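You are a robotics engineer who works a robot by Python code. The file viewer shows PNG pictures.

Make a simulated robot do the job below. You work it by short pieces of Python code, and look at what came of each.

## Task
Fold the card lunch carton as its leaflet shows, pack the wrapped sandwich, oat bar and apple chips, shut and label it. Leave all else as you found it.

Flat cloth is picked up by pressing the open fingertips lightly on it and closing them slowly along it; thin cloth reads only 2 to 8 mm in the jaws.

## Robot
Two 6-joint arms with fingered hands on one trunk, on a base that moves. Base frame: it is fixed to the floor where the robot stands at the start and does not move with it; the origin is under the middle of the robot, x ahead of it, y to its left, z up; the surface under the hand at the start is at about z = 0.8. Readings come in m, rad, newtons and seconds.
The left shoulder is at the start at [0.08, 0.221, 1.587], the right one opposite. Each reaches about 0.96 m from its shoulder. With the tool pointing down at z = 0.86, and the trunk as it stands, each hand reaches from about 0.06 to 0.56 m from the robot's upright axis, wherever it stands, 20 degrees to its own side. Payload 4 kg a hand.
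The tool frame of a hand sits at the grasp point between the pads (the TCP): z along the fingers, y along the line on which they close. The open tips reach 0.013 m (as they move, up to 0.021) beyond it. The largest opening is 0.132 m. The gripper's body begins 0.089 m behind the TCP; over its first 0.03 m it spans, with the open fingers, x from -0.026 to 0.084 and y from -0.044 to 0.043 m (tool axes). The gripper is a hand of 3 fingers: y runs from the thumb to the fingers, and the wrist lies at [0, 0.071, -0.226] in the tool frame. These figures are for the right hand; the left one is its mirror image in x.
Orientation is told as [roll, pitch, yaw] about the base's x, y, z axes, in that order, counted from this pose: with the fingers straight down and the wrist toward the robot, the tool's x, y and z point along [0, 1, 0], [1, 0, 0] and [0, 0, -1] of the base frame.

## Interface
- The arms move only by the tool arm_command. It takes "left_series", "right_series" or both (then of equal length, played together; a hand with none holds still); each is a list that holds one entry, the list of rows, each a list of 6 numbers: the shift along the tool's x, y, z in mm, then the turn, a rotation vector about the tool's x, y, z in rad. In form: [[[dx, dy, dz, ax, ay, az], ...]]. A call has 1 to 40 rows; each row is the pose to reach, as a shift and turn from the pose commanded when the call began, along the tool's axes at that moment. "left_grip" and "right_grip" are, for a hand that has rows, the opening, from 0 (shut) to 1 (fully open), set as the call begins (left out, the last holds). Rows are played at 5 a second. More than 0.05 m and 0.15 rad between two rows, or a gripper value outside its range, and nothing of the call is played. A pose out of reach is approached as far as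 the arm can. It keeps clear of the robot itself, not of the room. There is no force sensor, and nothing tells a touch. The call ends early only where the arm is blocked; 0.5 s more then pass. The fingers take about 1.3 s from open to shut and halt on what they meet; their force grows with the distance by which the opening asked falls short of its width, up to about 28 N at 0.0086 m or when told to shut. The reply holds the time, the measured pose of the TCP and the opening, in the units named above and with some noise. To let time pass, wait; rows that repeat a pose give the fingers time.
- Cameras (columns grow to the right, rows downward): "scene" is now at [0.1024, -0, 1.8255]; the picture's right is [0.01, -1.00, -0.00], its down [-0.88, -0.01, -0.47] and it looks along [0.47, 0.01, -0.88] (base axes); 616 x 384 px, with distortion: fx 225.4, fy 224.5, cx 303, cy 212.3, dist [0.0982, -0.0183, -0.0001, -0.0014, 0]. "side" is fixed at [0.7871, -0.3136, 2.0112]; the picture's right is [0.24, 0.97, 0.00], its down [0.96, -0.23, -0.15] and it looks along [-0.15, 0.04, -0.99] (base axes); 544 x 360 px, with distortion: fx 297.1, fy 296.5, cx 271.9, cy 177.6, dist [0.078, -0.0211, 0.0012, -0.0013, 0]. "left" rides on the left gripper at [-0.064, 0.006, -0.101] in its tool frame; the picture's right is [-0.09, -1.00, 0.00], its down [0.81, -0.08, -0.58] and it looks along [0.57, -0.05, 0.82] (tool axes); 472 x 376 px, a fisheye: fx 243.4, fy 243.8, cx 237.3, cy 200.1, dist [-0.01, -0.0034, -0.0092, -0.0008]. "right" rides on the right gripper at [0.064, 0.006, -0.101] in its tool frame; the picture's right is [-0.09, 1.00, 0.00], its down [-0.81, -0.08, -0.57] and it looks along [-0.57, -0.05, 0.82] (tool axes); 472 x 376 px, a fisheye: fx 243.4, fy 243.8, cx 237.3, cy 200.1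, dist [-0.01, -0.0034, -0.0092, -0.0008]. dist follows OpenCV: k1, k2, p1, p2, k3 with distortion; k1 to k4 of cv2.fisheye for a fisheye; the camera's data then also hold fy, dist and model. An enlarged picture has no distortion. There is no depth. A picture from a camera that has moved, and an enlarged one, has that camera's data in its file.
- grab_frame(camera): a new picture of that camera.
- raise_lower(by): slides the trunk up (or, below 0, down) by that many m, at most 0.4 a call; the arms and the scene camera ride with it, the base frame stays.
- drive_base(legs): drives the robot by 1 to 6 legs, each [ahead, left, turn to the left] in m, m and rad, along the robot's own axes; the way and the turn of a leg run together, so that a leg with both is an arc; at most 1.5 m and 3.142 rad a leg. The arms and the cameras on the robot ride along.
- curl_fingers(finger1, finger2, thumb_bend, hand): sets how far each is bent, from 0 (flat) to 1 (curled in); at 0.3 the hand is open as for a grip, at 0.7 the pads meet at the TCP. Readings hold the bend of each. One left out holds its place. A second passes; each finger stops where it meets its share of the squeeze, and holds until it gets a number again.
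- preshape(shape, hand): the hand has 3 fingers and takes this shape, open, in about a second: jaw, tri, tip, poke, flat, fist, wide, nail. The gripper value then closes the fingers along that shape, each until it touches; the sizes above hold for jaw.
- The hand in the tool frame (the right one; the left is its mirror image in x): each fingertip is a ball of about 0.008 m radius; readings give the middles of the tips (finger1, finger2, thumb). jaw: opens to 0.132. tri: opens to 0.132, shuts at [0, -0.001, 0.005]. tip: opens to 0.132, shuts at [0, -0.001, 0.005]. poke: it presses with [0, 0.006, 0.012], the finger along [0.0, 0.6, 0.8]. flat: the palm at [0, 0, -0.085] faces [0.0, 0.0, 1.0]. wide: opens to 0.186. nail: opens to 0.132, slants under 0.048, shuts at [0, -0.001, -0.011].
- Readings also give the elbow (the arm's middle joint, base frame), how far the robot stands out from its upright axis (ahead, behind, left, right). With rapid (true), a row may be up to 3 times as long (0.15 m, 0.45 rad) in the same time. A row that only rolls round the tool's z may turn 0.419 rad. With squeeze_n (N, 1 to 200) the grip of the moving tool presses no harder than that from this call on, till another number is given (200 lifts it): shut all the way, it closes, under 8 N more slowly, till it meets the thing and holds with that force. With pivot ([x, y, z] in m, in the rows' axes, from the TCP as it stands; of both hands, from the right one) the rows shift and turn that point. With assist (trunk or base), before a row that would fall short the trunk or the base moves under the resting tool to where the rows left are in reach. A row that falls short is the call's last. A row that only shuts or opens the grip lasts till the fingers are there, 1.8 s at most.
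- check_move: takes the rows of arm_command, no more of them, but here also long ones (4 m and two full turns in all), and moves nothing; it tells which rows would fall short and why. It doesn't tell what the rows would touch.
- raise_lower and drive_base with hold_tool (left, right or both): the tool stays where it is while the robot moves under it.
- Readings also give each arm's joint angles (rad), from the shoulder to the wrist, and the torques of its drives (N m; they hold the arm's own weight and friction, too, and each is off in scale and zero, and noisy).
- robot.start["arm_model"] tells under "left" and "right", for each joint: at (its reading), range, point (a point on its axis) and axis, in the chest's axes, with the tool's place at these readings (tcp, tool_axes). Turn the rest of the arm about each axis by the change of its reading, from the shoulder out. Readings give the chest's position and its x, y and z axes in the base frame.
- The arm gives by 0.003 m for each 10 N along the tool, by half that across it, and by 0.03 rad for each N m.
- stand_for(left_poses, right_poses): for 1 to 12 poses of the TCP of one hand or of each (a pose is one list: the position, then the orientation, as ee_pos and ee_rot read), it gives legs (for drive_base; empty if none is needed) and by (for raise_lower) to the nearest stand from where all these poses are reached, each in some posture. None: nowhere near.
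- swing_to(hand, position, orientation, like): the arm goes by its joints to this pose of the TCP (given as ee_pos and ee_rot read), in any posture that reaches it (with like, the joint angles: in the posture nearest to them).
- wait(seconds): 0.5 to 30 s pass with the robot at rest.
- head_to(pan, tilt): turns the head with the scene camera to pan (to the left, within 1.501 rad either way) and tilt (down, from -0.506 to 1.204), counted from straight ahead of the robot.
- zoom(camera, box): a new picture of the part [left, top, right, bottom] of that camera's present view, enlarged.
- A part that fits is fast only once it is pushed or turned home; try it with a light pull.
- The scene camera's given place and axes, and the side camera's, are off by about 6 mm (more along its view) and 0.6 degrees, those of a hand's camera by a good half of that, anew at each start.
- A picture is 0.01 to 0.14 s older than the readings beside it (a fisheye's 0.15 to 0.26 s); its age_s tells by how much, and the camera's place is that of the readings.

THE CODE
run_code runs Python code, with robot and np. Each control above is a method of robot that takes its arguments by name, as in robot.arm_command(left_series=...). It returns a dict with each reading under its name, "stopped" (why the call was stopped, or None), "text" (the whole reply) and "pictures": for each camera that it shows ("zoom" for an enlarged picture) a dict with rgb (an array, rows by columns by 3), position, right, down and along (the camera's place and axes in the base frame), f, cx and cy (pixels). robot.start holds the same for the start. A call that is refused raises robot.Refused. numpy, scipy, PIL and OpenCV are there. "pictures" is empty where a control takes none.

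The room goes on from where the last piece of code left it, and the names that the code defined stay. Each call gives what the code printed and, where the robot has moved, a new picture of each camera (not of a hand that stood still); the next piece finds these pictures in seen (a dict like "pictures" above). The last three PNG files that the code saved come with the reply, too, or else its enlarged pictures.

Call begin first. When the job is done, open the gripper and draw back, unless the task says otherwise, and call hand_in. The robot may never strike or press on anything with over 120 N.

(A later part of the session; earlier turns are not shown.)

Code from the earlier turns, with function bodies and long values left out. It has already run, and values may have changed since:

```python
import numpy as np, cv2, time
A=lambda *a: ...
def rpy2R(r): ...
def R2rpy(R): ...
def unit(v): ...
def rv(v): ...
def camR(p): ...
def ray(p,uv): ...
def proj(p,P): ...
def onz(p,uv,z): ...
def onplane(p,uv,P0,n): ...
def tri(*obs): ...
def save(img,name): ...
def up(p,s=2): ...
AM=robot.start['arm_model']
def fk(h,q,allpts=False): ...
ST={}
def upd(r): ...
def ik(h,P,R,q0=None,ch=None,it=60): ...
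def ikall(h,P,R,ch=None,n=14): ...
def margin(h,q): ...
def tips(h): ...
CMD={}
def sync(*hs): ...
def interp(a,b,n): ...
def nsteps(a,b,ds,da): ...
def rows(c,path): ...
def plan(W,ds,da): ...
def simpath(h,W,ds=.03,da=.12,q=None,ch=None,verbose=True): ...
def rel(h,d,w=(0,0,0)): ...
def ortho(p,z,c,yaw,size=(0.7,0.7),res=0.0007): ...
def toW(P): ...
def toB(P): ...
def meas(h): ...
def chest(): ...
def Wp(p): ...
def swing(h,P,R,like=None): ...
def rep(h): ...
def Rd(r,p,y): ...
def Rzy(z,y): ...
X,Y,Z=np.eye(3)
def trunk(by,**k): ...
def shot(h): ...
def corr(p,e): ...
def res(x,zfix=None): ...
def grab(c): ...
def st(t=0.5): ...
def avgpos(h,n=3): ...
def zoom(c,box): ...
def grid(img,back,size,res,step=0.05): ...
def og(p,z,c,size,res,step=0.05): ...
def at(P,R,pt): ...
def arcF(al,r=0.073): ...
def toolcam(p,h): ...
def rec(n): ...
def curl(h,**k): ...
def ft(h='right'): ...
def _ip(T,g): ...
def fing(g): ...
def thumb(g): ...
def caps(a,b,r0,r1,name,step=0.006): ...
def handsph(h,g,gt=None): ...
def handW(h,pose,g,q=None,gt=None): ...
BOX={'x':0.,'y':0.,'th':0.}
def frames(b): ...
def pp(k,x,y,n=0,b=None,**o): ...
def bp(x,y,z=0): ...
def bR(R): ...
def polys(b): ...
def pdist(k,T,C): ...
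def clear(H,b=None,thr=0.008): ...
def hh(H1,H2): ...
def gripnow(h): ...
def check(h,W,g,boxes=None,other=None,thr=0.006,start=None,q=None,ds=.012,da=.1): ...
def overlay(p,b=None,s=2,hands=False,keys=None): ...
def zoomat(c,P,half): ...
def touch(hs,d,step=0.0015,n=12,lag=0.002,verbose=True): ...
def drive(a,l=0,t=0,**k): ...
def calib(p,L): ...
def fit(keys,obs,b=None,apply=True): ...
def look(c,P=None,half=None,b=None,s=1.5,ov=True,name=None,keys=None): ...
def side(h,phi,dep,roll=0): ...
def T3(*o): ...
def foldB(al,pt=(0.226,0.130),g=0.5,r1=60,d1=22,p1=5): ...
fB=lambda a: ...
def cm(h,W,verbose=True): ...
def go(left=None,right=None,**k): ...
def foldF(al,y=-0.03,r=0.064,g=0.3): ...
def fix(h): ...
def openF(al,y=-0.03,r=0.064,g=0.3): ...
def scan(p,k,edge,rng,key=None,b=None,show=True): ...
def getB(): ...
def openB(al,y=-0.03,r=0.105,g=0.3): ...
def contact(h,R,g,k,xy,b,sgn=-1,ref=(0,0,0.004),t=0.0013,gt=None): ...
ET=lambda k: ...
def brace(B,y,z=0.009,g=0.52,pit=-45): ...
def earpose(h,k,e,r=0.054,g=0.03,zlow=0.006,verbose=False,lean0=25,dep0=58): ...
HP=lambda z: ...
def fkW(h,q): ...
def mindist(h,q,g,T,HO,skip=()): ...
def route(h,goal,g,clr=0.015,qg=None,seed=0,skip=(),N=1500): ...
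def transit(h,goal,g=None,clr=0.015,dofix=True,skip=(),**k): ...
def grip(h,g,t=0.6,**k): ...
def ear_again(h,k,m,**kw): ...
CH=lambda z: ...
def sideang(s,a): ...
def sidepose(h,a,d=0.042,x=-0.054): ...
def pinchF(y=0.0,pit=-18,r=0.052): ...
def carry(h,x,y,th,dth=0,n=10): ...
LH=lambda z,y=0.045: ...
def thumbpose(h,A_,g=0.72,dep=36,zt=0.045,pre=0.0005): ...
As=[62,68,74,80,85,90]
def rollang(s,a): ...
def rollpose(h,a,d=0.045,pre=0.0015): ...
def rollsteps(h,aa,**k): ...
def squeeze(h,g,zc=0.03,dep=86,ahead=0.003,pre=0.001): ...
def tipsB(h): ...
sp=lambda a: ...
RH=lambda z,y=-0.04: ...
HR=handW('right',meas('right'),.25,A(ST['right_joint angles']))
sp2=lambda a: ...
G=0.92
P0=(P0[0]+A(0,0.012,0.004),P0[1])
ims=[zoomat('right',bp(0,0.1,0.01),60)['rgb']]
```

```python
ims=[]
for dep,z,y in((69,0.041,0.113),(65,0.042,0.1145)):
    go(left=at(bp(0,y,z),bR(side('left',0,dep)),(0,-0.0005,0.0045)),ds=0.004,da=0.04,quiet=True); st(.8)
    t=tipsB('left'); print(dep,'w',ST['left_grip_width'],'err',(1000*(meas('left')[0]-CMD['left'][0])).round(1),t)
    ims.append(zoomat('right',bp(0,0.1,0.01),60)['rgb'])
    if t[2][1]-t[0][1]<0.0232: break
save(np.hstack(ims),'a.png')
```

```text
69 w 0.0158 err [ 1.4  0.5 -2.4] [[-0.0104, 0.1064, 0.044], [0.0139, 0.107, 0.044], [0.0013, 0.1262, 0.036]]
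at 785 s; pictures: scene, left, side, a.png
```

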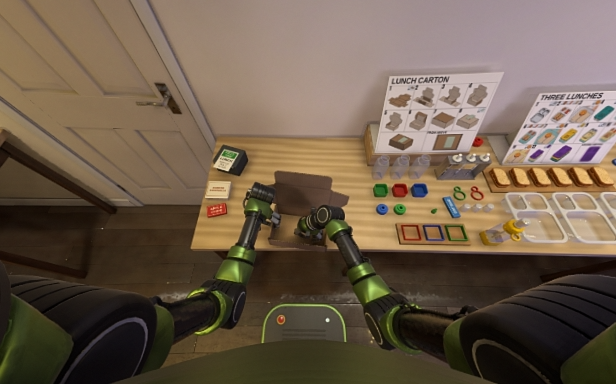

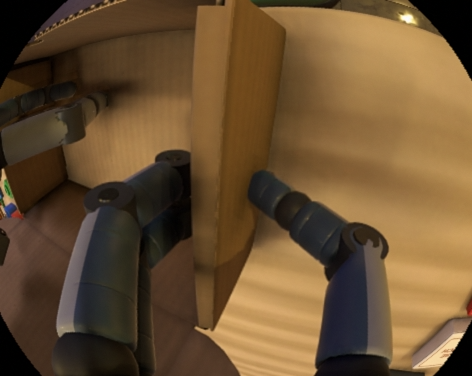

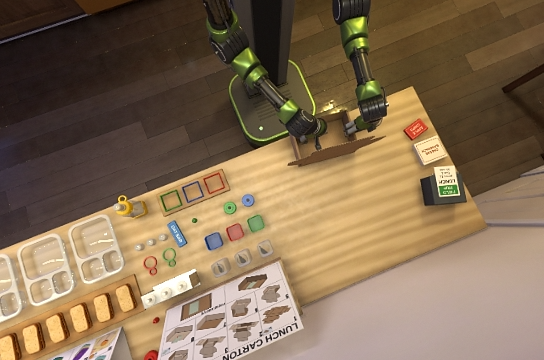

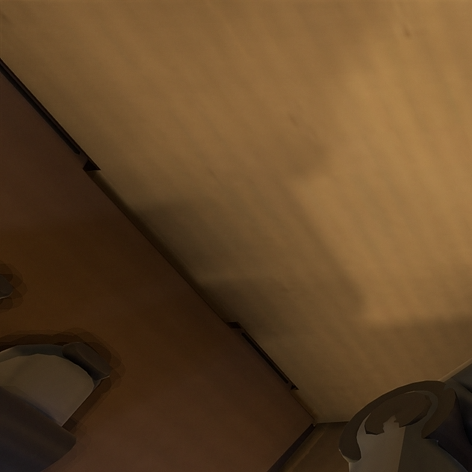

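```python
st(0.5); print(tipsB('left'))
go(left=at(bp(0,0.115,0.039),bR(side('left',0,80)),(0,-0.0005,0.0045)),ds=0.01,da=0.05); st(0.5); print(tipsB('left'))
go(left=at(bp(0,0.116,0.037),bR(side('left',0,87)),(0,-0.0005,0.0045)),ds=0.01,da=0.05); st(0.5); print(tipsB('left'))
look('right',bp(0,0.1,0.01),60,ov=False,name='r1')
```

```text
[[-0.0103, 0.1064, 0.044], [0.014, 0.107, 0.044], [0.0014, 0.1262, 0.036]]
left pos [-0.1013  0.1284  0.0425] rpy [  0.2  -9.9 -98.2] err mm [ 1.3 -1.  -1. ] ang [ 0.002 -0.004 -0.003] w 0.0143
[[-0.0103, 0.106, 0.042], [0.014, 0.1065, 0.0422], [0.0015, 0.1269, 0.0378]]
left pos [-0.1018  0.1277  0.0423] rpy [  0.2  -2.9 -98.1] err mm [ 0.7 -2.2  0.8] ang [ 0.001 -0.003 -0.002] w 0.0135
[[-0.0107, 0.1054, 0.0407], [0.0132, 0.1069, 0.04], [0.001, 0.1267, 0.039]]
at 789 s; pictures: scene, left, side, r1.png
```

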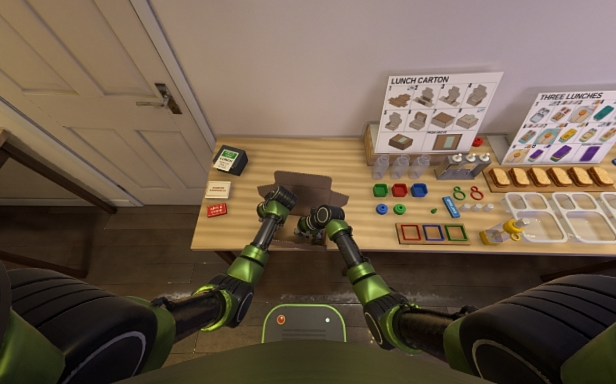

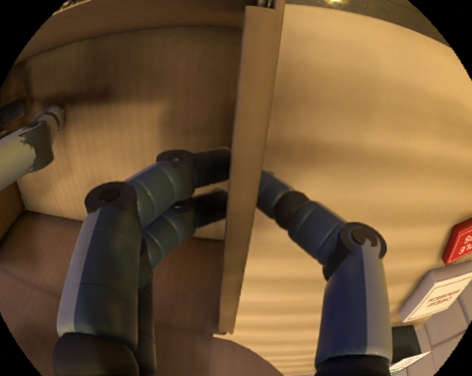

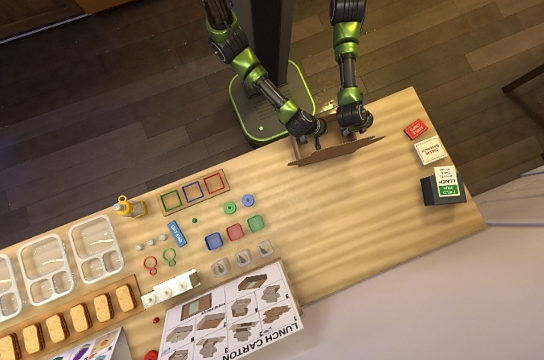

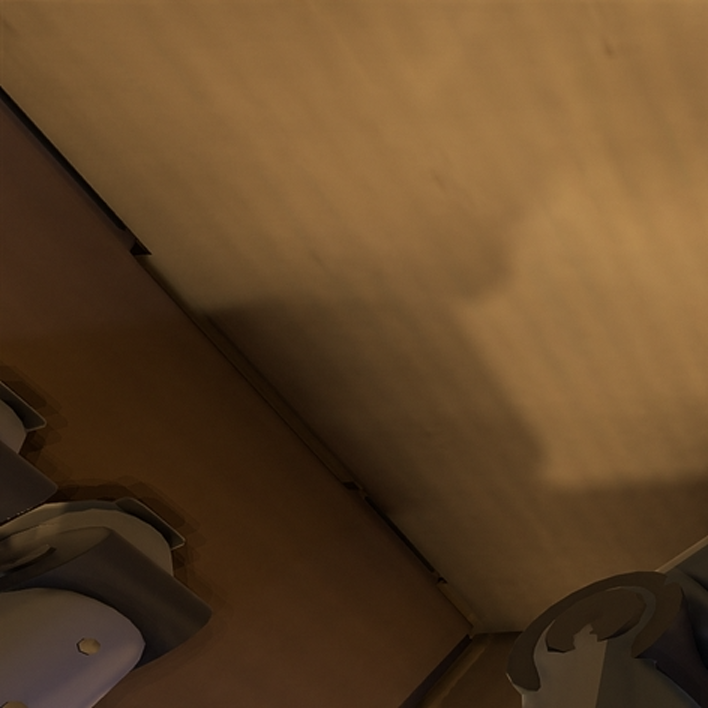

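```python
grip('left',0.2); grip('left',0.4); st(1)
look('right',bp(0,0.1,0.01),60,ov=False,name='r1')
look('left',ov=False,name='l1')
```

```text
at 794 s; pictures: scene, left, side, r1.png, l1.png
```

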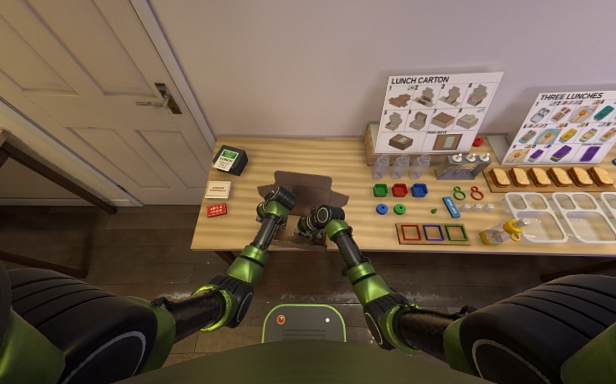

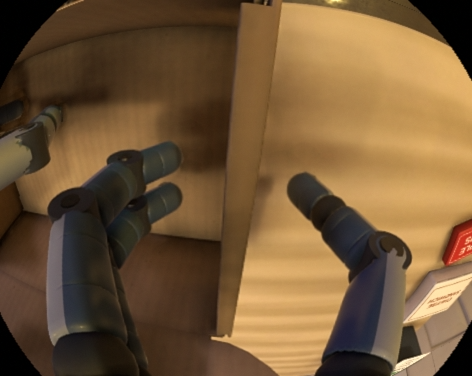

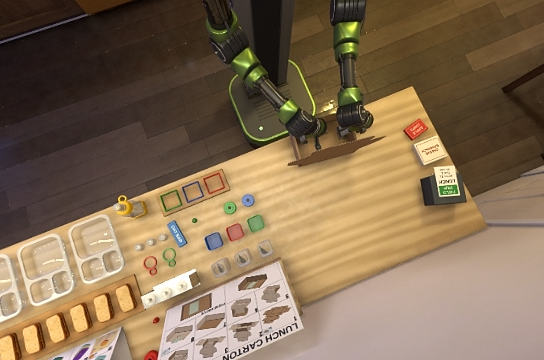

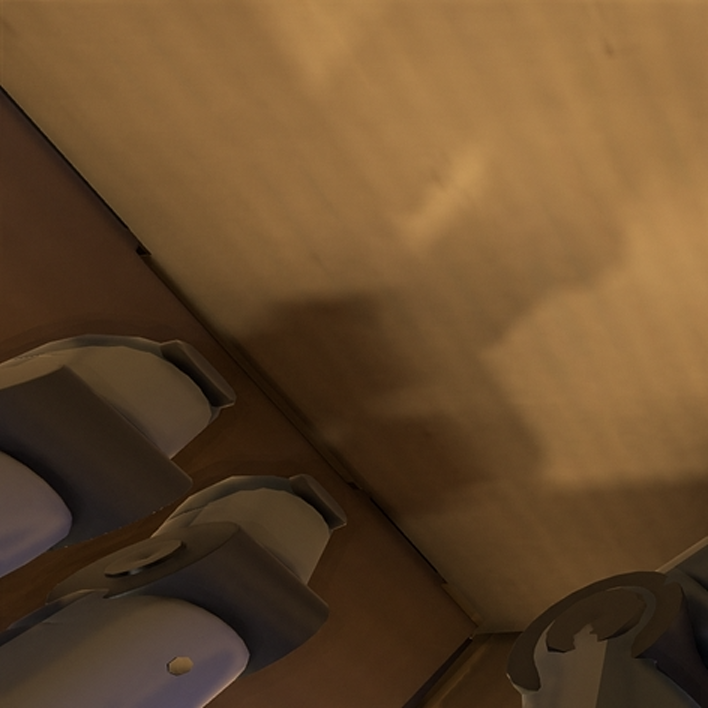

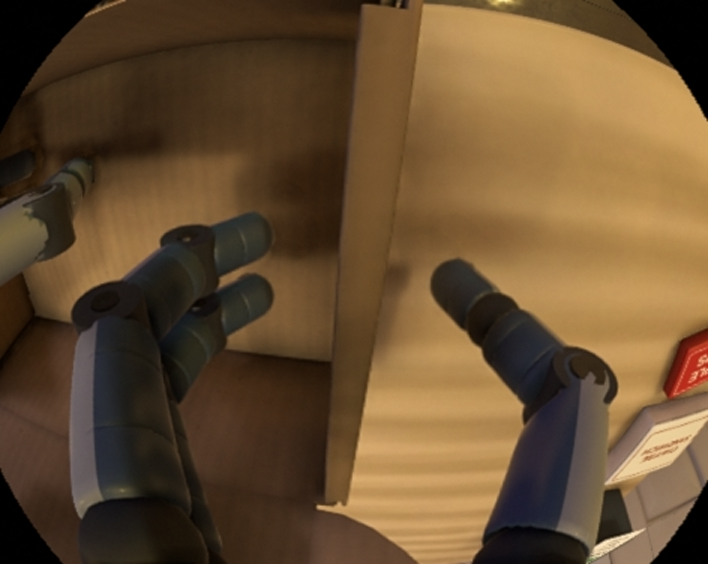

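```python
BOX.update(ol=90,sl=90,il=90)
W=[at(bp(-0.005,0.12,0.12),bR(side('left',0,80)),(0,0,0.0045)),at(bp(-0.005,0.14,0.15),bR(side('left',0,65)),(0,0,0.0045))]
check('left',W,0.4)
go(left=W)
go(right=RH(0.03),ds=0.01); st(0.5)
go(right=RH(0.12)); st(1)
look('left',name='l1'); look('right',name='r1'); look('side',bp(0,0,0.05),45,name='s1')
```

```text
left ikerr 0.0000 margin 0.16 jump 0.07 q [-0.06  0.11  0.    1.77 -0.27 -1.85 -1.72] hands 43 fmid/tprox {}
left pos [-0.1041  0.1554  0.1525] rpy [  0.4 -24.6 -98. ] err mm [-0.3 -1.1 -1.6] ang [ 0.005 -0.007  0.003] w 0.0529
right pos [-0.1475 -0.021   0.0299] rpy [  0.1  -0.1 -97.9] err mm [ 1.4 -0.2 -0.1] ang [-0.002 -0.001  0.002] w 0.0332
right pos [-0.1495 -0.0202  0.1209] rpy [  0.1  -0.1 -97.9] err mm [-0.6  0.6  0.9] ang [-0.002 -0.001  0.002] w 0.0333
at 799 s; pictures: scene, right, left, side, l1.png, r1.png, s1.png
```

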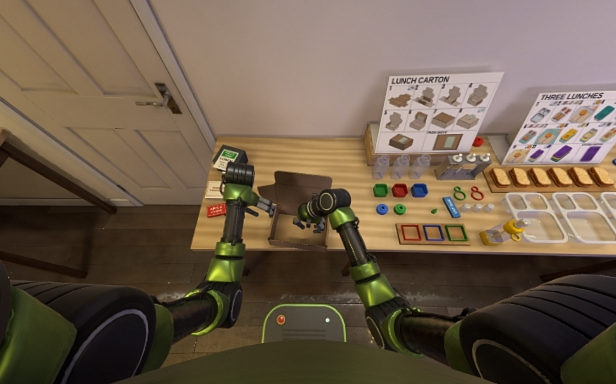

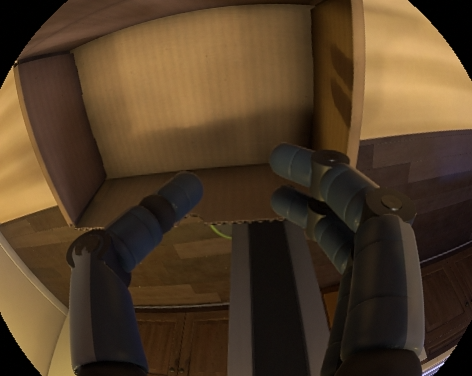

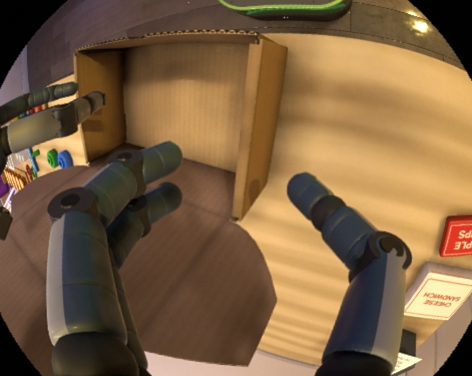

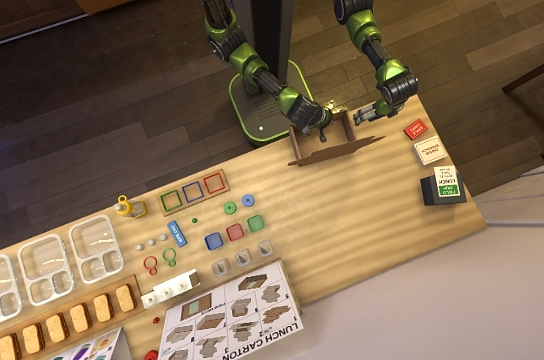

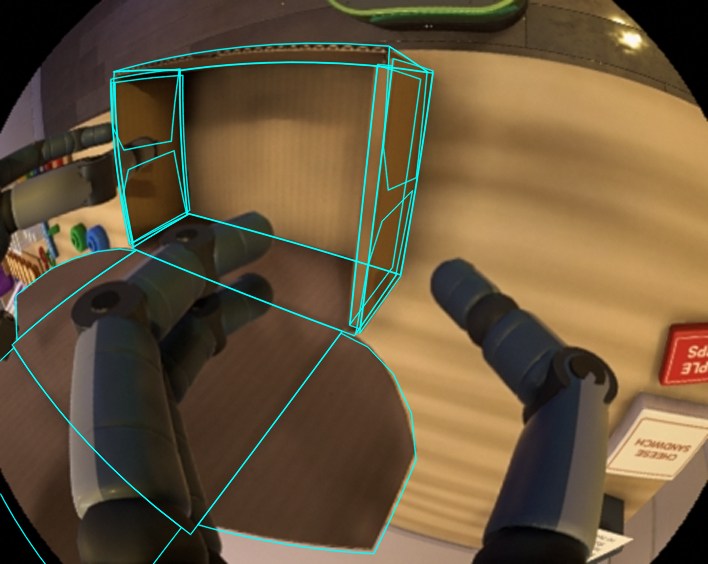

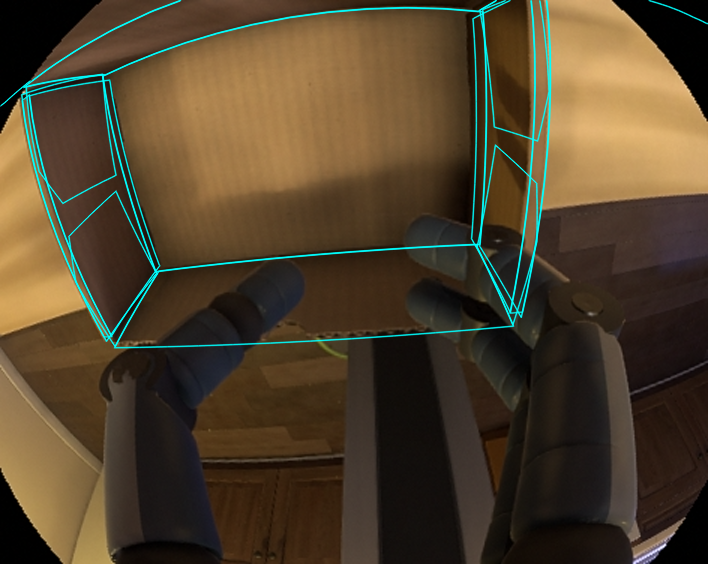

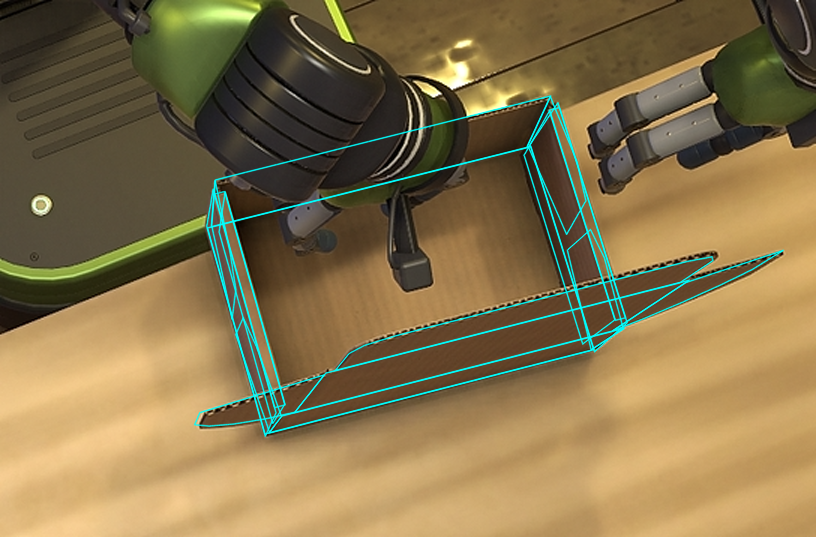

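```python
p=zoom('scene',[375,65,515,160]); save(up(p,2),'lf.png')
p=zoom('scene',[376,100,440,140]); save(up(p,1.6),'lf2.png')
p=zoom('side',[170,270,290,350]); save(up(p,2)[::-1,::-1],'lf3.png')
```

```text
at 799 s; pictures: lf.png, lf2.png, lf3.png
```

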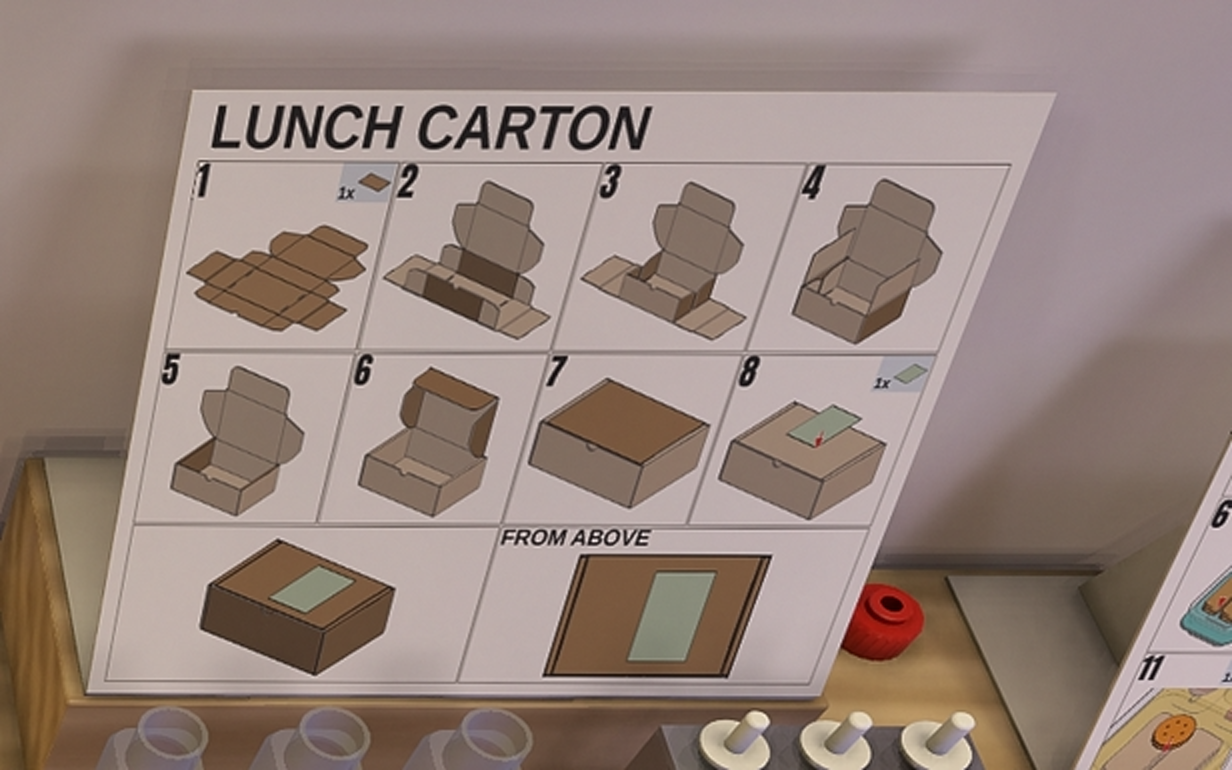

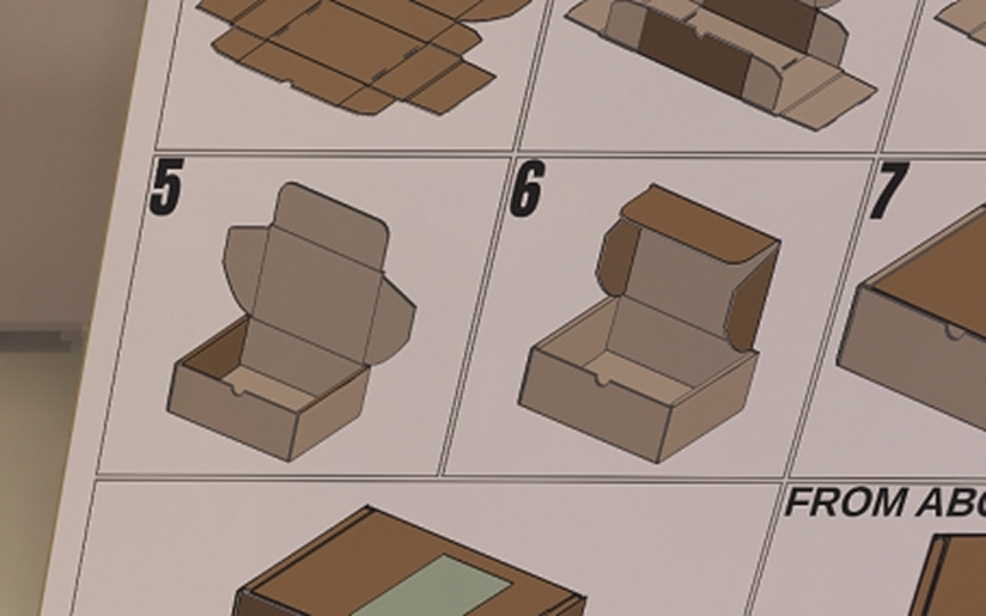

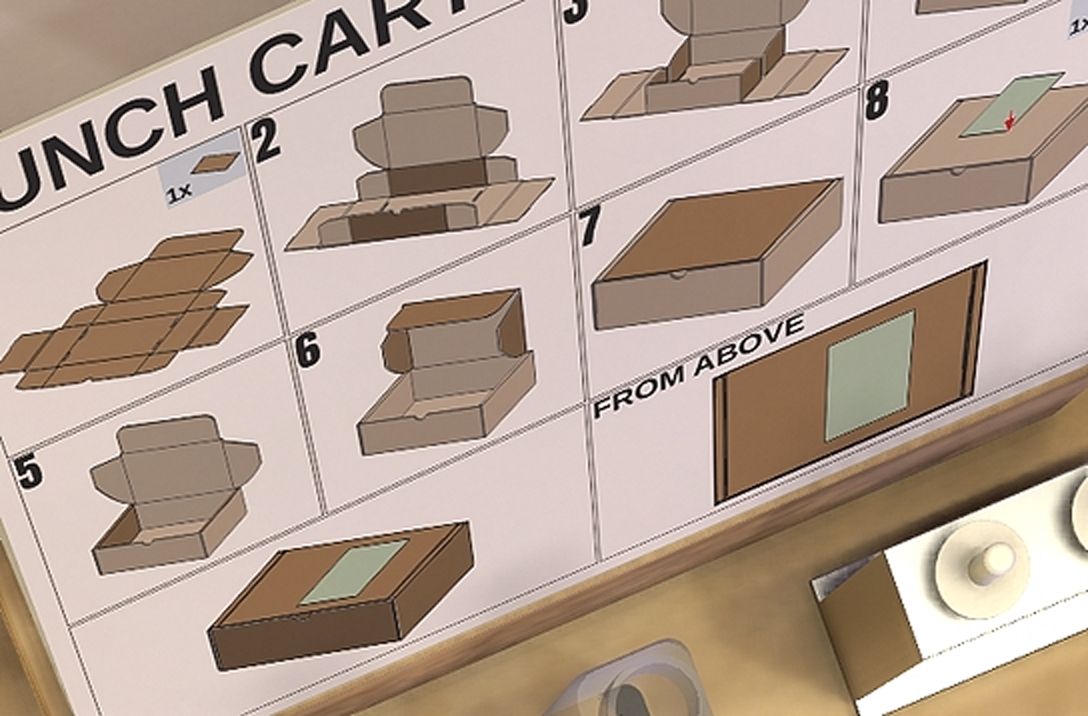

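```python
src='''
def wideH(h,x,z,tilt=35,y=0.0,mode=1,g=1.0):
    m=1 if h=='left' else -1
    d=(fing(g)-thumb(g))[1]
    R=rv([0,-np.radians(tilt),0])@Rd(0,0,90*m)@rv([0,0,m*mode*np.arctan(0.012/d)])
    return at(bp(x,y,z),bR(R),(0,0,0.0045)+0*X)
def tuckpin(h,T,b=None,a=25,r=0.04,y=0.075,L=None):
    m=1 if h=='left' else -1; bb={**BOX,'T':T,**(b or {})}
    Rk,tk=frames(bb)['T']; a=np.radians(a)
    R=Rzy(Rk@A(-np.sin(a),-m*np.cos(a),0),-Rk[:,2])
    return at(Rk@A(0.305+r,m*y,0)+tk,R,(0,-0.0005,0.0045))
'''
open('lib8.py','w').write(src); exec(src)
B0=dict(BOX); BOX.update(F=87)
for mode in(1,-1):
    P,R=wideH('right',0,0.02,35,mode=mode); print(mode,[(P+R@t-bp(0,0,0)).round(4) for t in(fing(1)+.012*X,fing(1)-.012*X,thumb(1))])
c,C=chest(); print(c, ST['left_joint angles'], A(AM['left']['range']))
BOX.update(x=-0.09,y=0.015,th=0)
for dc in((0,0,0),(0.05,0,0),(0.05,0,-0.05),(0.05,0,0.05)):
    print('dc',dc)
    for a in(0,25,45):
        out=[]
        for T in(0,50,100):
            S=ikall('left',*tuckpin('left',T,a=a),ch=(c+A(dc),C),n=8)
            out.append([q.round(1).tolist() for q in S if q[5]<0][:1] or len(S))
        print(a,out)
    print([q.round(2) for q in ikall('right',*wideH('right',0.02,0.01,35),ch=(c+A(dc),C),n=8)])
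BOX.update(x=B0['x'],y=B0['y'],th=B0['th'])
```

```text
1 [array([ 0.0047, -0.0742,  0.0299]), array([-0.015 , -0.0734,  0.0161]), array([0.0052, 0.0748, 0.017 ])]
-1 [array([-0.0052, -0.0747,  0.023 ]), array([-0.0244, -0.0701,  0.0093]), array([0.015 , 0.0734, 0.0239])]
[-0.5915 -0.0033  0.6897] [-0.07, 0.098, 0.0, 1.782, -0.281, -1.848, -1.712] [[-1.8675  1.8675]
 [-1.1519  2.1642]
 [ 0.      0.    ]
 [ 0.0349  2.5656]
 [-2.8623  2.8623]
 [-2.0071  2.0071]
 [-3.002   3.002 ]]
dc (0, 0, 0)
0 [0, 0, [[0.2, 0.3, 0.0, 1.3, 0.9, -1.7, -1.8]]]
25 [0, 0, [[0.2, -0.0, 0.0, 1.6, 0.9, -1.3, -1.5]]]
45 [0, [[0.1, 0.1, 0.0, 1.8, 0.6, -2.0, -0.4]], [[0.1, -0.2, 0.0, 1.8, 0.8, -1.0, -1.2]]]
[array([-0.49, -0.  ,  0.  ,  1.35,  0.66, -0.68,  1.37]), array([-0.49, -0.  ,  0.  ,  1.35, -2.48,  0.68, -1.77])]
dc (0.05, 0, 0)
0 [0, 0, [[0.3, 0.1, 0.0, 1.5, 0.9, -1.7, -1.8]]]
25 [0, 0, [[0.3, -0.1, 0.0, 1.7, 0.9, -1.4, -1.5]]]
45 [0, 0, [[0.1, -0.3, 0.0, 1.9, 0.8, -1.0, -1.2]]]
[array([-0.57, -0.12,  0.  ,  1.47,  0.59, -0.64,  1.47]), array([-0.57, -0.12,  0.  ,  1.47, -2.55,  0.64, -1.67])]
dc (0.05, 0, -0.05)
0 [0, 0, [[0.3, 0.1, 0.0, 1.6, 0.9, -1.8, -1.7]]]
25 [0, 0, [[0.3, -0.1, 0.0, 1.9, 0.9, -1.5, -1.4]]]
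45 [0, 0, [[0.1, -0.3, 0.0, 2.0, 0.8, -1.1, -1.1]]]
[array([-0.57, -0.15,  0.  ,  1.65,  0.5 , -0.77,  1.59]), array([-0.57, -0.15,  0.  ,  1.65, -2.64,  0.77, -1.55])]
dc (0.05, 0, 0.05)
0 [0, 0, [[0.3, 0.1, 0.0, 1.3, 0.9, -1.6, -1.9]]]
25 [0, [[0.2, 0.1, 0.0, 1.6, 0.8, -2.0, -0.8]], [[0.3, -0.1, 0.0, 1.6, 0.9, -1.3, -1.6]]]
45 [0, [[0.1, -0.0, 0.0, 1.9, 0.6, -1.9, -0.5]], [[0.1, -0.3, 0.0, 1.7, 0.9, -0.9, -1.4]]]
[array([-0.57, -0.06,  0.  ,  1.25,  0.75, -0.51,  1.29]), array([-0.57, -0.06,  0.  ,  1.25, -2.39,  0.51, -1.85])]
at 799 s; pictures: none, as the robot has not moved
```

```python
src+='''
def tuckpin(h,T,b=None,a=25,r=0.04,y=0.075,pol=1,off=0):
    m=1 if h=='left' else -1; bb={**BOX,'T':T,**(b or {})}
    Rk,tk=frames(bb)['T']; a=np.radians(a)
    R=Rzy(Rk@A(-np.sin(a),-m*np.cos(a),0),-pol*Rk[:,2])@rv([np.radians(off),0,0])
    return at(Rk@A(0.305+r,m*y,0)+tk,R,(0,-0.0005,0.0045))
'''
open('lib8.py','w').write(src); exec(src)
BOX.update(x=-0.09,y=0.015,th=0)
for dc in((0,0,0),(0.0,0,0.08)):
    print('dc',dc)
    for pol,a in((-1,0),(-1,25),(-1,45),(-1,65),(1,45),(1,65)):
        out=[]
        for T in(0,50,100):
            S=ikall('left',*tuckpin('left',T,a=a,pol=pol),ch=(c+A(dc),C),n=8)
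            out.append([q.round(1).tolist() for q in S if q[5]<0][:1] or len(S))
        print(pol,a,out)
BOX.update(x=B0['x'],y=B0['y'],th=B0['th'])
```

```text
dc (0, 0, 0)
-1 0 [1, [[0.2, 0.2, 0.0, 1.0, 2.1, -1.5, 2.1]], 0]
-1 25 [[[0.2, 0.2, 0.0, 1.6, 1.0, -1.2, -2.9]], [[0.2, -0.0, 0.0, 1.6, 1.9, -1.0, 2.1]], [[0.2, 0.2, 0.0, 0.9, 2.3, -1.8, 1.0]]]
-1 45 [1, [[0.1, -0.2, 0.0, 1.9, 1.6, -0.7, 2.1]], [[0.1, -0.0, 0.0, 1.2, 2.5, -1.5, 0.7]]]
-1 65 [1, [[-0.1, -0.3, 0.0, 2.0, 0.8, -0.3, 2.6]], 1]
1 45 [0, [[0.1, 0.1, 0.0, 1.8, 0.6, -2.0, -0.4]], [[0.1, -0.2, 0.0, 1.8, 0.8, -1.0, -1.2]]]
1 65 [0, [[-0.1, 0.1, 0.0, 2.0, 0.3, -2.0, -0.1]], [[-0.1, -0.3, 0.0, 1.8, 0.4, -0.6, -0.6]]]
dc (0.0, 0, 0.08)
-1 0 [[[0.2, 0.3, 0.0, 0.9, 1.7, -1.1, 2.8]], [[0.2, 0.5, 0.0, 0.3, 2.1, -1.7, 1.7]], 0]
-1 25 [1, [[0.2, 0.0, 0.0, 1.3, 2.0, -1.1, 1.8]], 0]
-1 45 [1, [[0.1, -0.1, 0.0, 1.6, 1.9, -0.7, 1.8]], [[0.1, 0.2, 0.0, 0.5, 2.5, -1.8, 0.5]]]
-1 65 [1, [[-0.1, -0.2, 0.0, 1.8, 1.7, -0.2, 1.8]], 1]
1 45 [0, [[0.1, 0.1, 0.0, 1.6, 0.6, -1.8, -0.5]], [[0.1, -0.1, 0.0, 1.5, 1.0, -0.8, -1.4]]]
1 65 [0, [[-0.1, 0.0, 0.0, 1.8, 0.3, -1.7, -0.2]], [[-0.1, -0.3, 0.0, 1.6, 0.6, -0.4, -0.8]]]
at 799 s; pictures: none, as the robot has not moved
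```

```python
BOX.update(F=87)
q=check('left',[rel('left',(0,0.06,0.04))],0.4)
go(left=rel('left',(0,0.06,0.04)))
W=[wideH('right',-0.015,0.11,25,mode=-1),wideH('right',0.01,0.06,35,mode=-1),wideH('right',0.045,0.025,40,mode=-1)]
check('right',W[:1],0.25); q=check('right',W[1:],1.0,start=W[0]); cm('right',W)
P,R=wideH('right',0.045,0.025,40,mode=-1); print([(bR(np.eye(3)).T@(P+R@t-bp(0,0,0))).round(4) for t in(fing(1)+.012*X,fing(1)-.012*X,thumb(1))])
check('right',[wideH('right',0.058,0.025,40,mode=-1)],1.0,start=W[-1],q=q,thr=0.015)
```

```text
left ikerr 0.0000 margin 0.08 jump 0.03 q [ 0.08  0.13  0.    1.86 -0.27 -1.92 -1.89] hands 86 ftip/tprox {}
left pos [-0.1038  0.2169  0.1926] rpy [  0.3 -25.  -98. ] err mm [ 0.   0.4 -1.5] ang [-0.001 -0.004  0.002] w 0.0529
right ikerr 0.0000 margin 0.68 jump 0.11 q [-0.61 -0.14  0.    1.83  0.29 -0.9   2.14] hands 105 tprox/ftip {}
right ikerr 0.0000 margin 0.78 jump 0.59 q [-0.59 -0.06  0.    1.4   0.36 -0.38  1.84] hands 100 tprox/ftip {'ftip-base': '3@1', 'ftip-table': '5@1'}
right every row is in reach
[array([ 0.0499, -0.0747,  0.0285]), array([ 0.0316, -0.0728,  0.0131]), array([0.0493, 0.0748, 0.0293])]
right ikerr 0.0000 margin 1.10 jump 0.03 q [-0.56 -0.04  0.    1.37  0.42 -0.39  1.77] hands 134 palm/ftip {'ftip-base': '3@0', 'box-F': '11@0', 'ftip-B': '6@0', 'ttip-B': '7@0', 'ftip-table': '5@0'}
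at 800 s; pictures: scene, left, side
```

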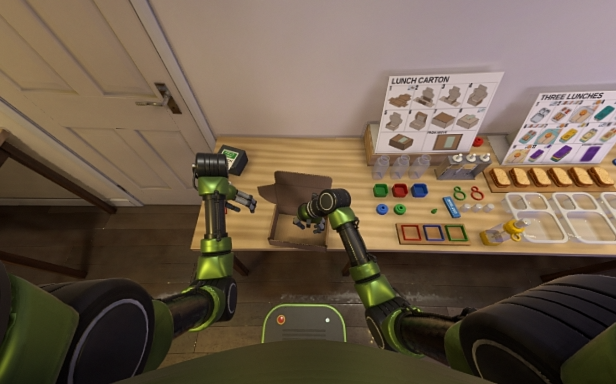

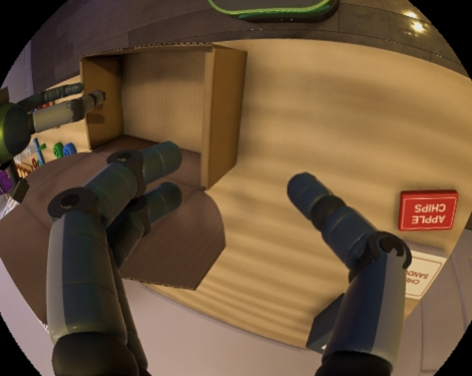

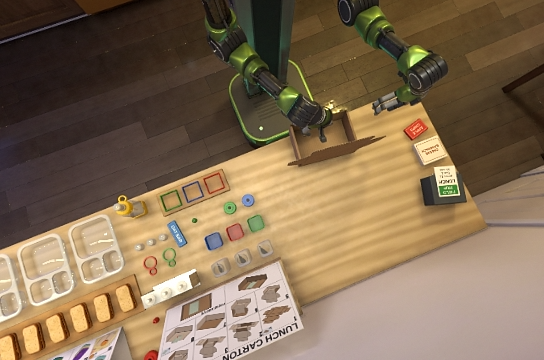

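```python
go(right=W[0]); grip('right',1.0,1.0)
go(right=[wideH('right',0.01,0.06,32,mode=-1),wideH('right',0.045,0.026,34,mode=-1)],ds=0.02,da=0.08)
go(right=wideH('right',0.0635,0.026,34,mode=-1),ds=0.005); st(.5)
print(tipsB('right'))
carry('right',-0.096,0.008,0.0); st(.5)
go(right=wideH('right',0.03,0.04,32,mode=-1),ds=0.01); st(.5)
look('left',name='l1'); look('side',bp(0,0,0.05),45,name='s1')
```

```text
right pos [-0.1356  0.0201  0.1141] rpy [  24.8    1.6 -101.8] err mm [-0.2  2.4  0. ] ang [-0.005  0.003  0.007] w 0.0333
right pos [-0.0762  0.0102  0.0305] rpy [  33.7    2.5 -101.5] err mm [0.4 0.8 0.8] ang [-0.001  0.003  0.006] w 0.1316
right pos [-0.0584  0.0095  0.0283] rpy [  33.5    2.5 -101.5] err mm [-0.2  2.7 -1.4] ang [-0.     0.007  0.005] w 0.1316
[[0.0692, -0.0722, 0.0276], [0.0474, -0.07, 0.0148], [0.0674, 0.0777, 0.0285]]
right pos [-0.0343  0.0095  0.0304] rpy [ 33.7   2.3 -93.9] err mm [0.7 1.5 0.7] ang [-0.005  0.003 -0.   ] w 0.1315
right pos [-0.0665  0.0087  0.0449] rpy [ 32.    2.  -93.5] err mm [1.9 0.7 1.1] ang [-0.008 -0.     0.007] w 0.1311
at 812 s; pictures: scene, right, side, l1.png, s1.png
```

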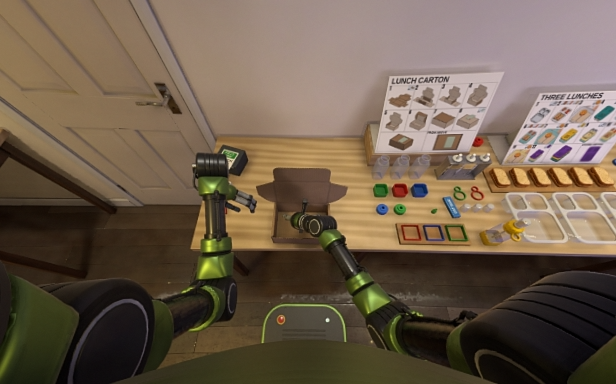

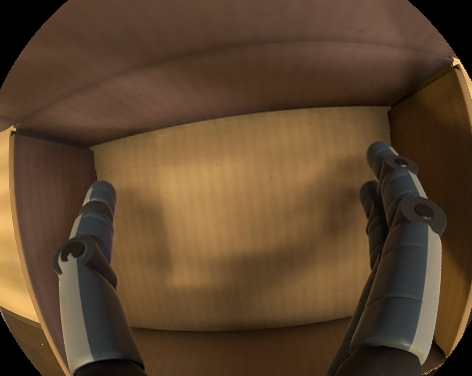

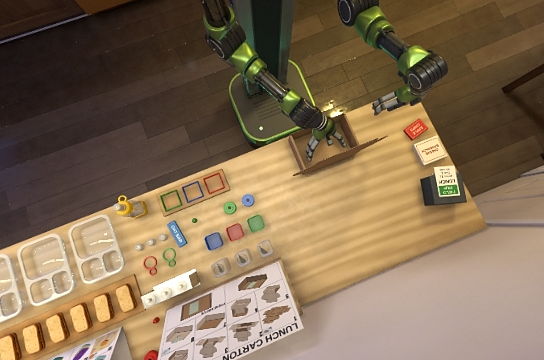

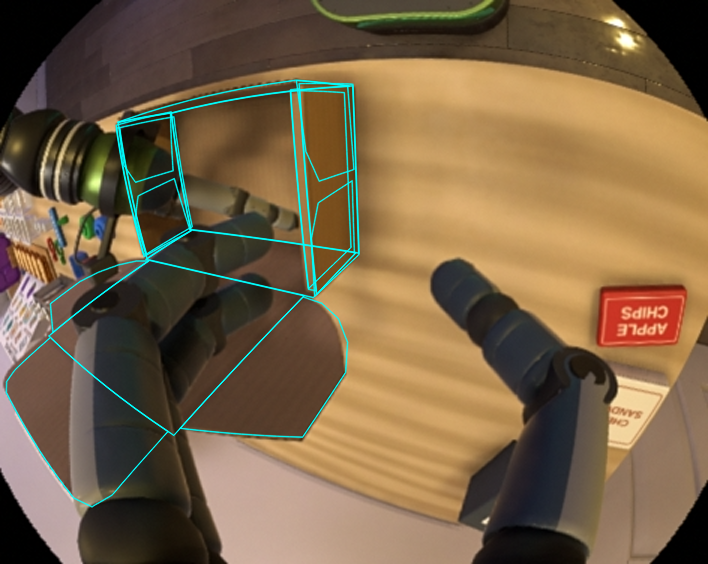

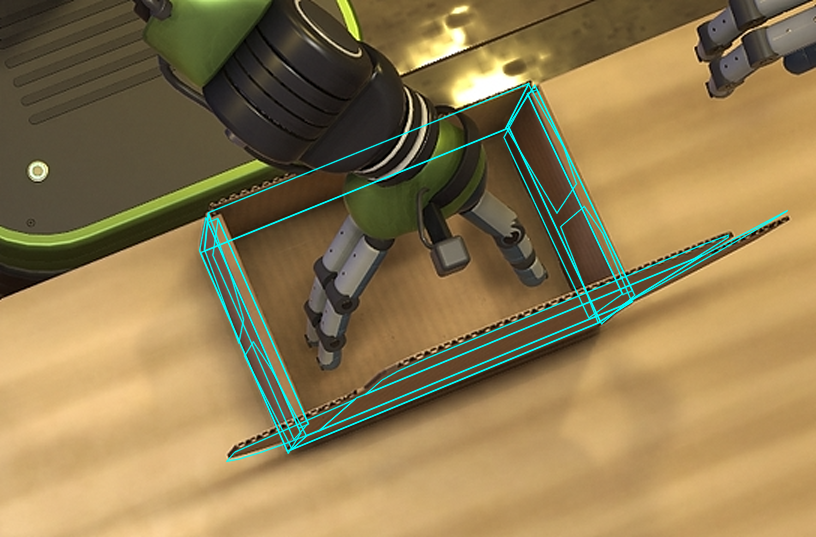

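```python
BOX.update(y=0.010,th=-0.8,fl=2)
go(right=wideH('right',0.018,0.03,30),ds=0.01)
trunk(0.07,hold_tool='right')
go(right=wideH('right',0.018,0.022,30),ds=0.01); fix('right')
go(right=wideH('right',0.018,0.008,30),ds=0.004); st(.5); print(tipsB('right')); rep('right')
def tuckmove(T,L,phi,a=40,r=0.045,y=0.07):
    P=pp('T',0.305+r,y,T=T,L=L); R=tuckpin('left',phi,{'L':0},a=a)[1]
    return at(P,R,(0,-0.0005,0.0045))
S=[(0,0,33),(8,4,35),(20,6,40),(35,6,50),(50,5,62),(70,4,80),(85,3,94),(100,2,108)]
W=[tuckmove(*s) for s in S]
pre=(W[0][0]-0.07*W[0][1][:,2]+A(0.02,0,0),W[0][1])
q=ikall('left',*pre); print([x.round(2) for x in q]); q=[x for x in q if x[5]<0][0]
q=check('left',W[:1],0.45,start=pre,q=q)
check('left',W,0.02,boxes=[dict(T=s[0],L=s[1]) for s in S],start=W[0],q=q)
```

```text
right pos [-0.081   0.0108  0.0348] rpy [ 29.8  -2.2 -86.5] err mm [-0.8  1.   0.9] ang [0.002 0.002 0.005] w 0.1311
chest [-0.5928 -0.0013  0.7591]
right pos [-0.0796  0.0084  0.0248] rpy [ 30.1  -2.8 -86.9] err mm [ 0.6 -1.3 -1.1] ang [-0.008 -0.004 -0.002] w 0.1311
right pos [-0.0798  0.0097  0.0257] rpy [ 30.1  -2.2 -86.9] err mm [ 0.4 -0.1 -0.2] ang [ 0.002 -0.004 -0.001] w 0.1311
right pos [-0.0797  0.0105  0.0151] rpy [ 29.9  -2.1 -86.9] err mm [0.6 0.7 3.2] ang [ 0.003  0.    -0.002] w 0.1314
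[[0.0342, -0.072, 0.02], [0.0131, -0.0751, 0.0072], [0.013, 0.0762, 0.0095]]
right pos [-0.0796  0.0107  0.0149] rpy [ 29.9  -2.3 -86.9] err mm [0.7 0.9 3. ] ang [-0.001  0.001 -0.002] w 0.1299
[]
Traceback (most recent call last):
  File "code126", line 12, in <module>
    q=ikall('left',*pre); print([x.round(2) for x in q]); q=[x for x in q if x[5]<0][0]
                                                            ~~~~~~~~~~~~~~~~~~~~~~~~^^^
IndexError: list index out of range
at 819 s; pictures: scene, right, left, side
```

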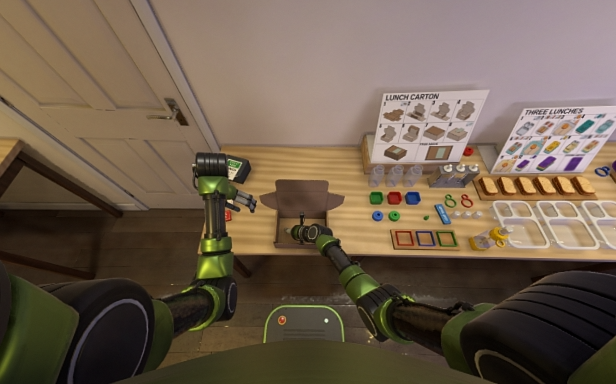

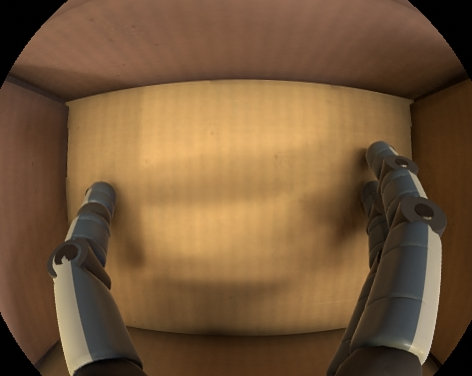

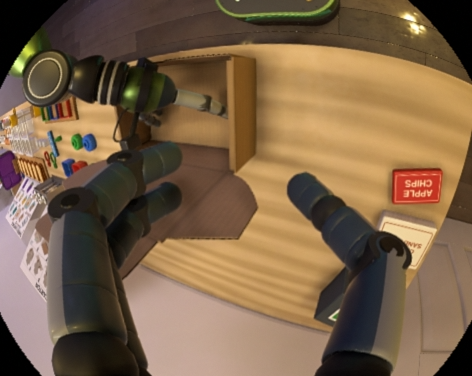

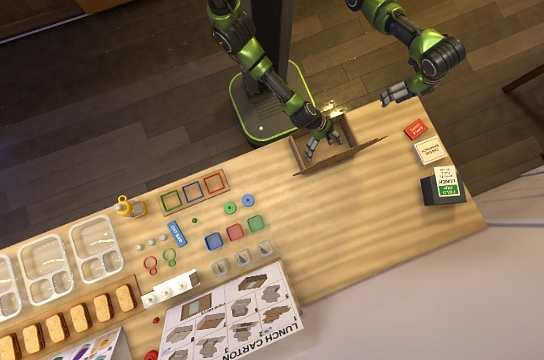

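```python
for L in(0,15):
  for a in(10,25,40,55,70):
    o=[]
    for phi in(25,35,45,55,65):
        q,e=ik('left',*tuckmove(0,L,phi,a=a),A(0.1,0.1,0,1.6,0.6,-1.8,-0.5)); o.append('%5.2f%s'%(q[5],' ' if e<5e-4 else '!'))
    print(L,a,o)
for a in(25,40,55):
    print(a,[[q.round(2).tolist() for q in ikall('left',*tuckpin('left',T,a=a,pol=-1),n=10) if q[5]>0][:1] for T in(0,50,100)])
```

```text
0 10 ['-2.01!', '-2.01!', '-1.99 ', '-1.91 ', '-1.82 ']
0 25 ['-2.01!', '-2.01!', '-1.97 ', '-1.86 ', '-1.74 ']
0 40 ['-2.01!', '-2.01!', '-1.93 ', '-1.79 ', '-1.63 ']
0 55 ['-2.01!', '-2.01!', '-1.90 ', '-1.73 ', '-1.53 ']
0 70 ['-2.01!', '-2.01!', '-1.90 ', '-1.70 ', '-1.47 ']
15 10 ['-2.01!', '-2.01!', '-2.01!', '-1.98 ', '-1.88 ']
15 25 ['-2.01!', '-2.01!', '-2.01!', '-1.90 ', '-1.78 ']
15 40 ['-2.01!', '-2.01!', '-1.96 ', '-1.81 ', '-1.65 ']
15 55 ['-2.01!', '-2.01!', '-1.92 ', '-1.74 ', '-1.53 ']
15 70 ['-2.01!', '-2.01!', '-1.91 ', '-1.70 ', '-1.45 ']
25 [[[0.17, 0.2, 0.0, 1.39, -2.01, 1.07, 0.0]], [[0.21, 0.02, 0.0, 1.32, -1.17, 1.11, -1.26]], []]
40 [[[0.1, 0.2, 0.0, 1.55, -2.33, 1.11, 0.12]], [[0.14, -0.12, 0.0, 1.58, -1.29, 0.82, -1.29]], [[0.14, 0.21, 0.0, 0.6, -0.72, 1.82, -2.54]]]
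55 [[[0.0, 0.21, 0.0, 1.65, -2.64, 1.17, 0.21]], [[0.01, -0.22, 0.0, 1.75, -1.42, 0.48, -1.31]], [[0.01, 0.06, 0.0, 0.78, -0.47, 1.63, -2.74]]]
at 819 s; pictures: none, as the robot has not moved
```

```python
TM=lambda T,L,phi:tuckmove(T,L,phi,a=25,r=0.04,y=0.075)
S=[(0,0,57),(25,1,58),(48,3,60),(70,3,79),(85,3,94),(100,2,108)]
W=[TM(*s) for s in S]
pre=(W[0][0]+bR(np.eye(3))@A(0,0.075,0.025),W[0][1])
q=ikall('left',*pre); print([x.round(2) for x in q]); q=[x for x in q if x[5]<0][0]
for g in(0.35,0.5,0.65): q1=check('left',W[:1],g,start=pre,q=q,thr=0.012)
check('left',W[2:],0.02,boxes=[dict(T=s[0],L=s[1]) for s in S[2:]],start=W[2],q=q1)
grip('left',0.5)
transit('left',pre,0.5)
look('left',name='l1'); look('side',bp(0.04,0.05,0.2),50,name='s1')
```

```text
[array([ 0.31,  0.33,  0.  ,  1.32, -2.4 ,  1.97,  2.14]), array([ 0.31,  0.33,  0.  ,  1.32,  0.74, -1.97, -1.  ])]
left ikerr 0.0000 margin 0.05 jump 0.02 q [ 0.16  0.28  0.    1.32  0.76 -1.83 -0.92] hands 108 ttip/cam {'ftip-T': '-1@0', 'ttip-T': '8@0', 'fmid-T': '8@0'}
left ikerr 0.0000 margin 0.05 jump 0.02 q [ 0.16  0.28  0.    1.32  0.76 -1.83 -0.92] hands 100 ttip/cam {'ftip-T': '6@0'}
left ikerr 0.0000 margin 0.05 jump 0.02 q [ 0.16  0.28  0.    1.32  0.76 -1.83 -0.92] hands 92 ttip/cam {}
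left ikerr 0.0000 margin 0.20 jump 0.13 q [ 0.22  0.01  0.    1.33  1.04 -1.13 -1.85] hands 78 ttip/cam {'ftip-T': '-1@0', 'ttip-T': '-9@1', 'tmid-T': '2@1'}
left pos [-0.003   0.1637  0.2939] rpy [-65.4 -53.7  -0.3] err mm [ 0.1  0.9 -1.7] ang [-0.004 -0.001  0.003] w 0.0654
  q [ 0.31  0.32  0.    1.33  0.74 -1.97 -1.  ] 18 rows
at 826 s; pictures: scene, left, side, l1.png, s1.png
```

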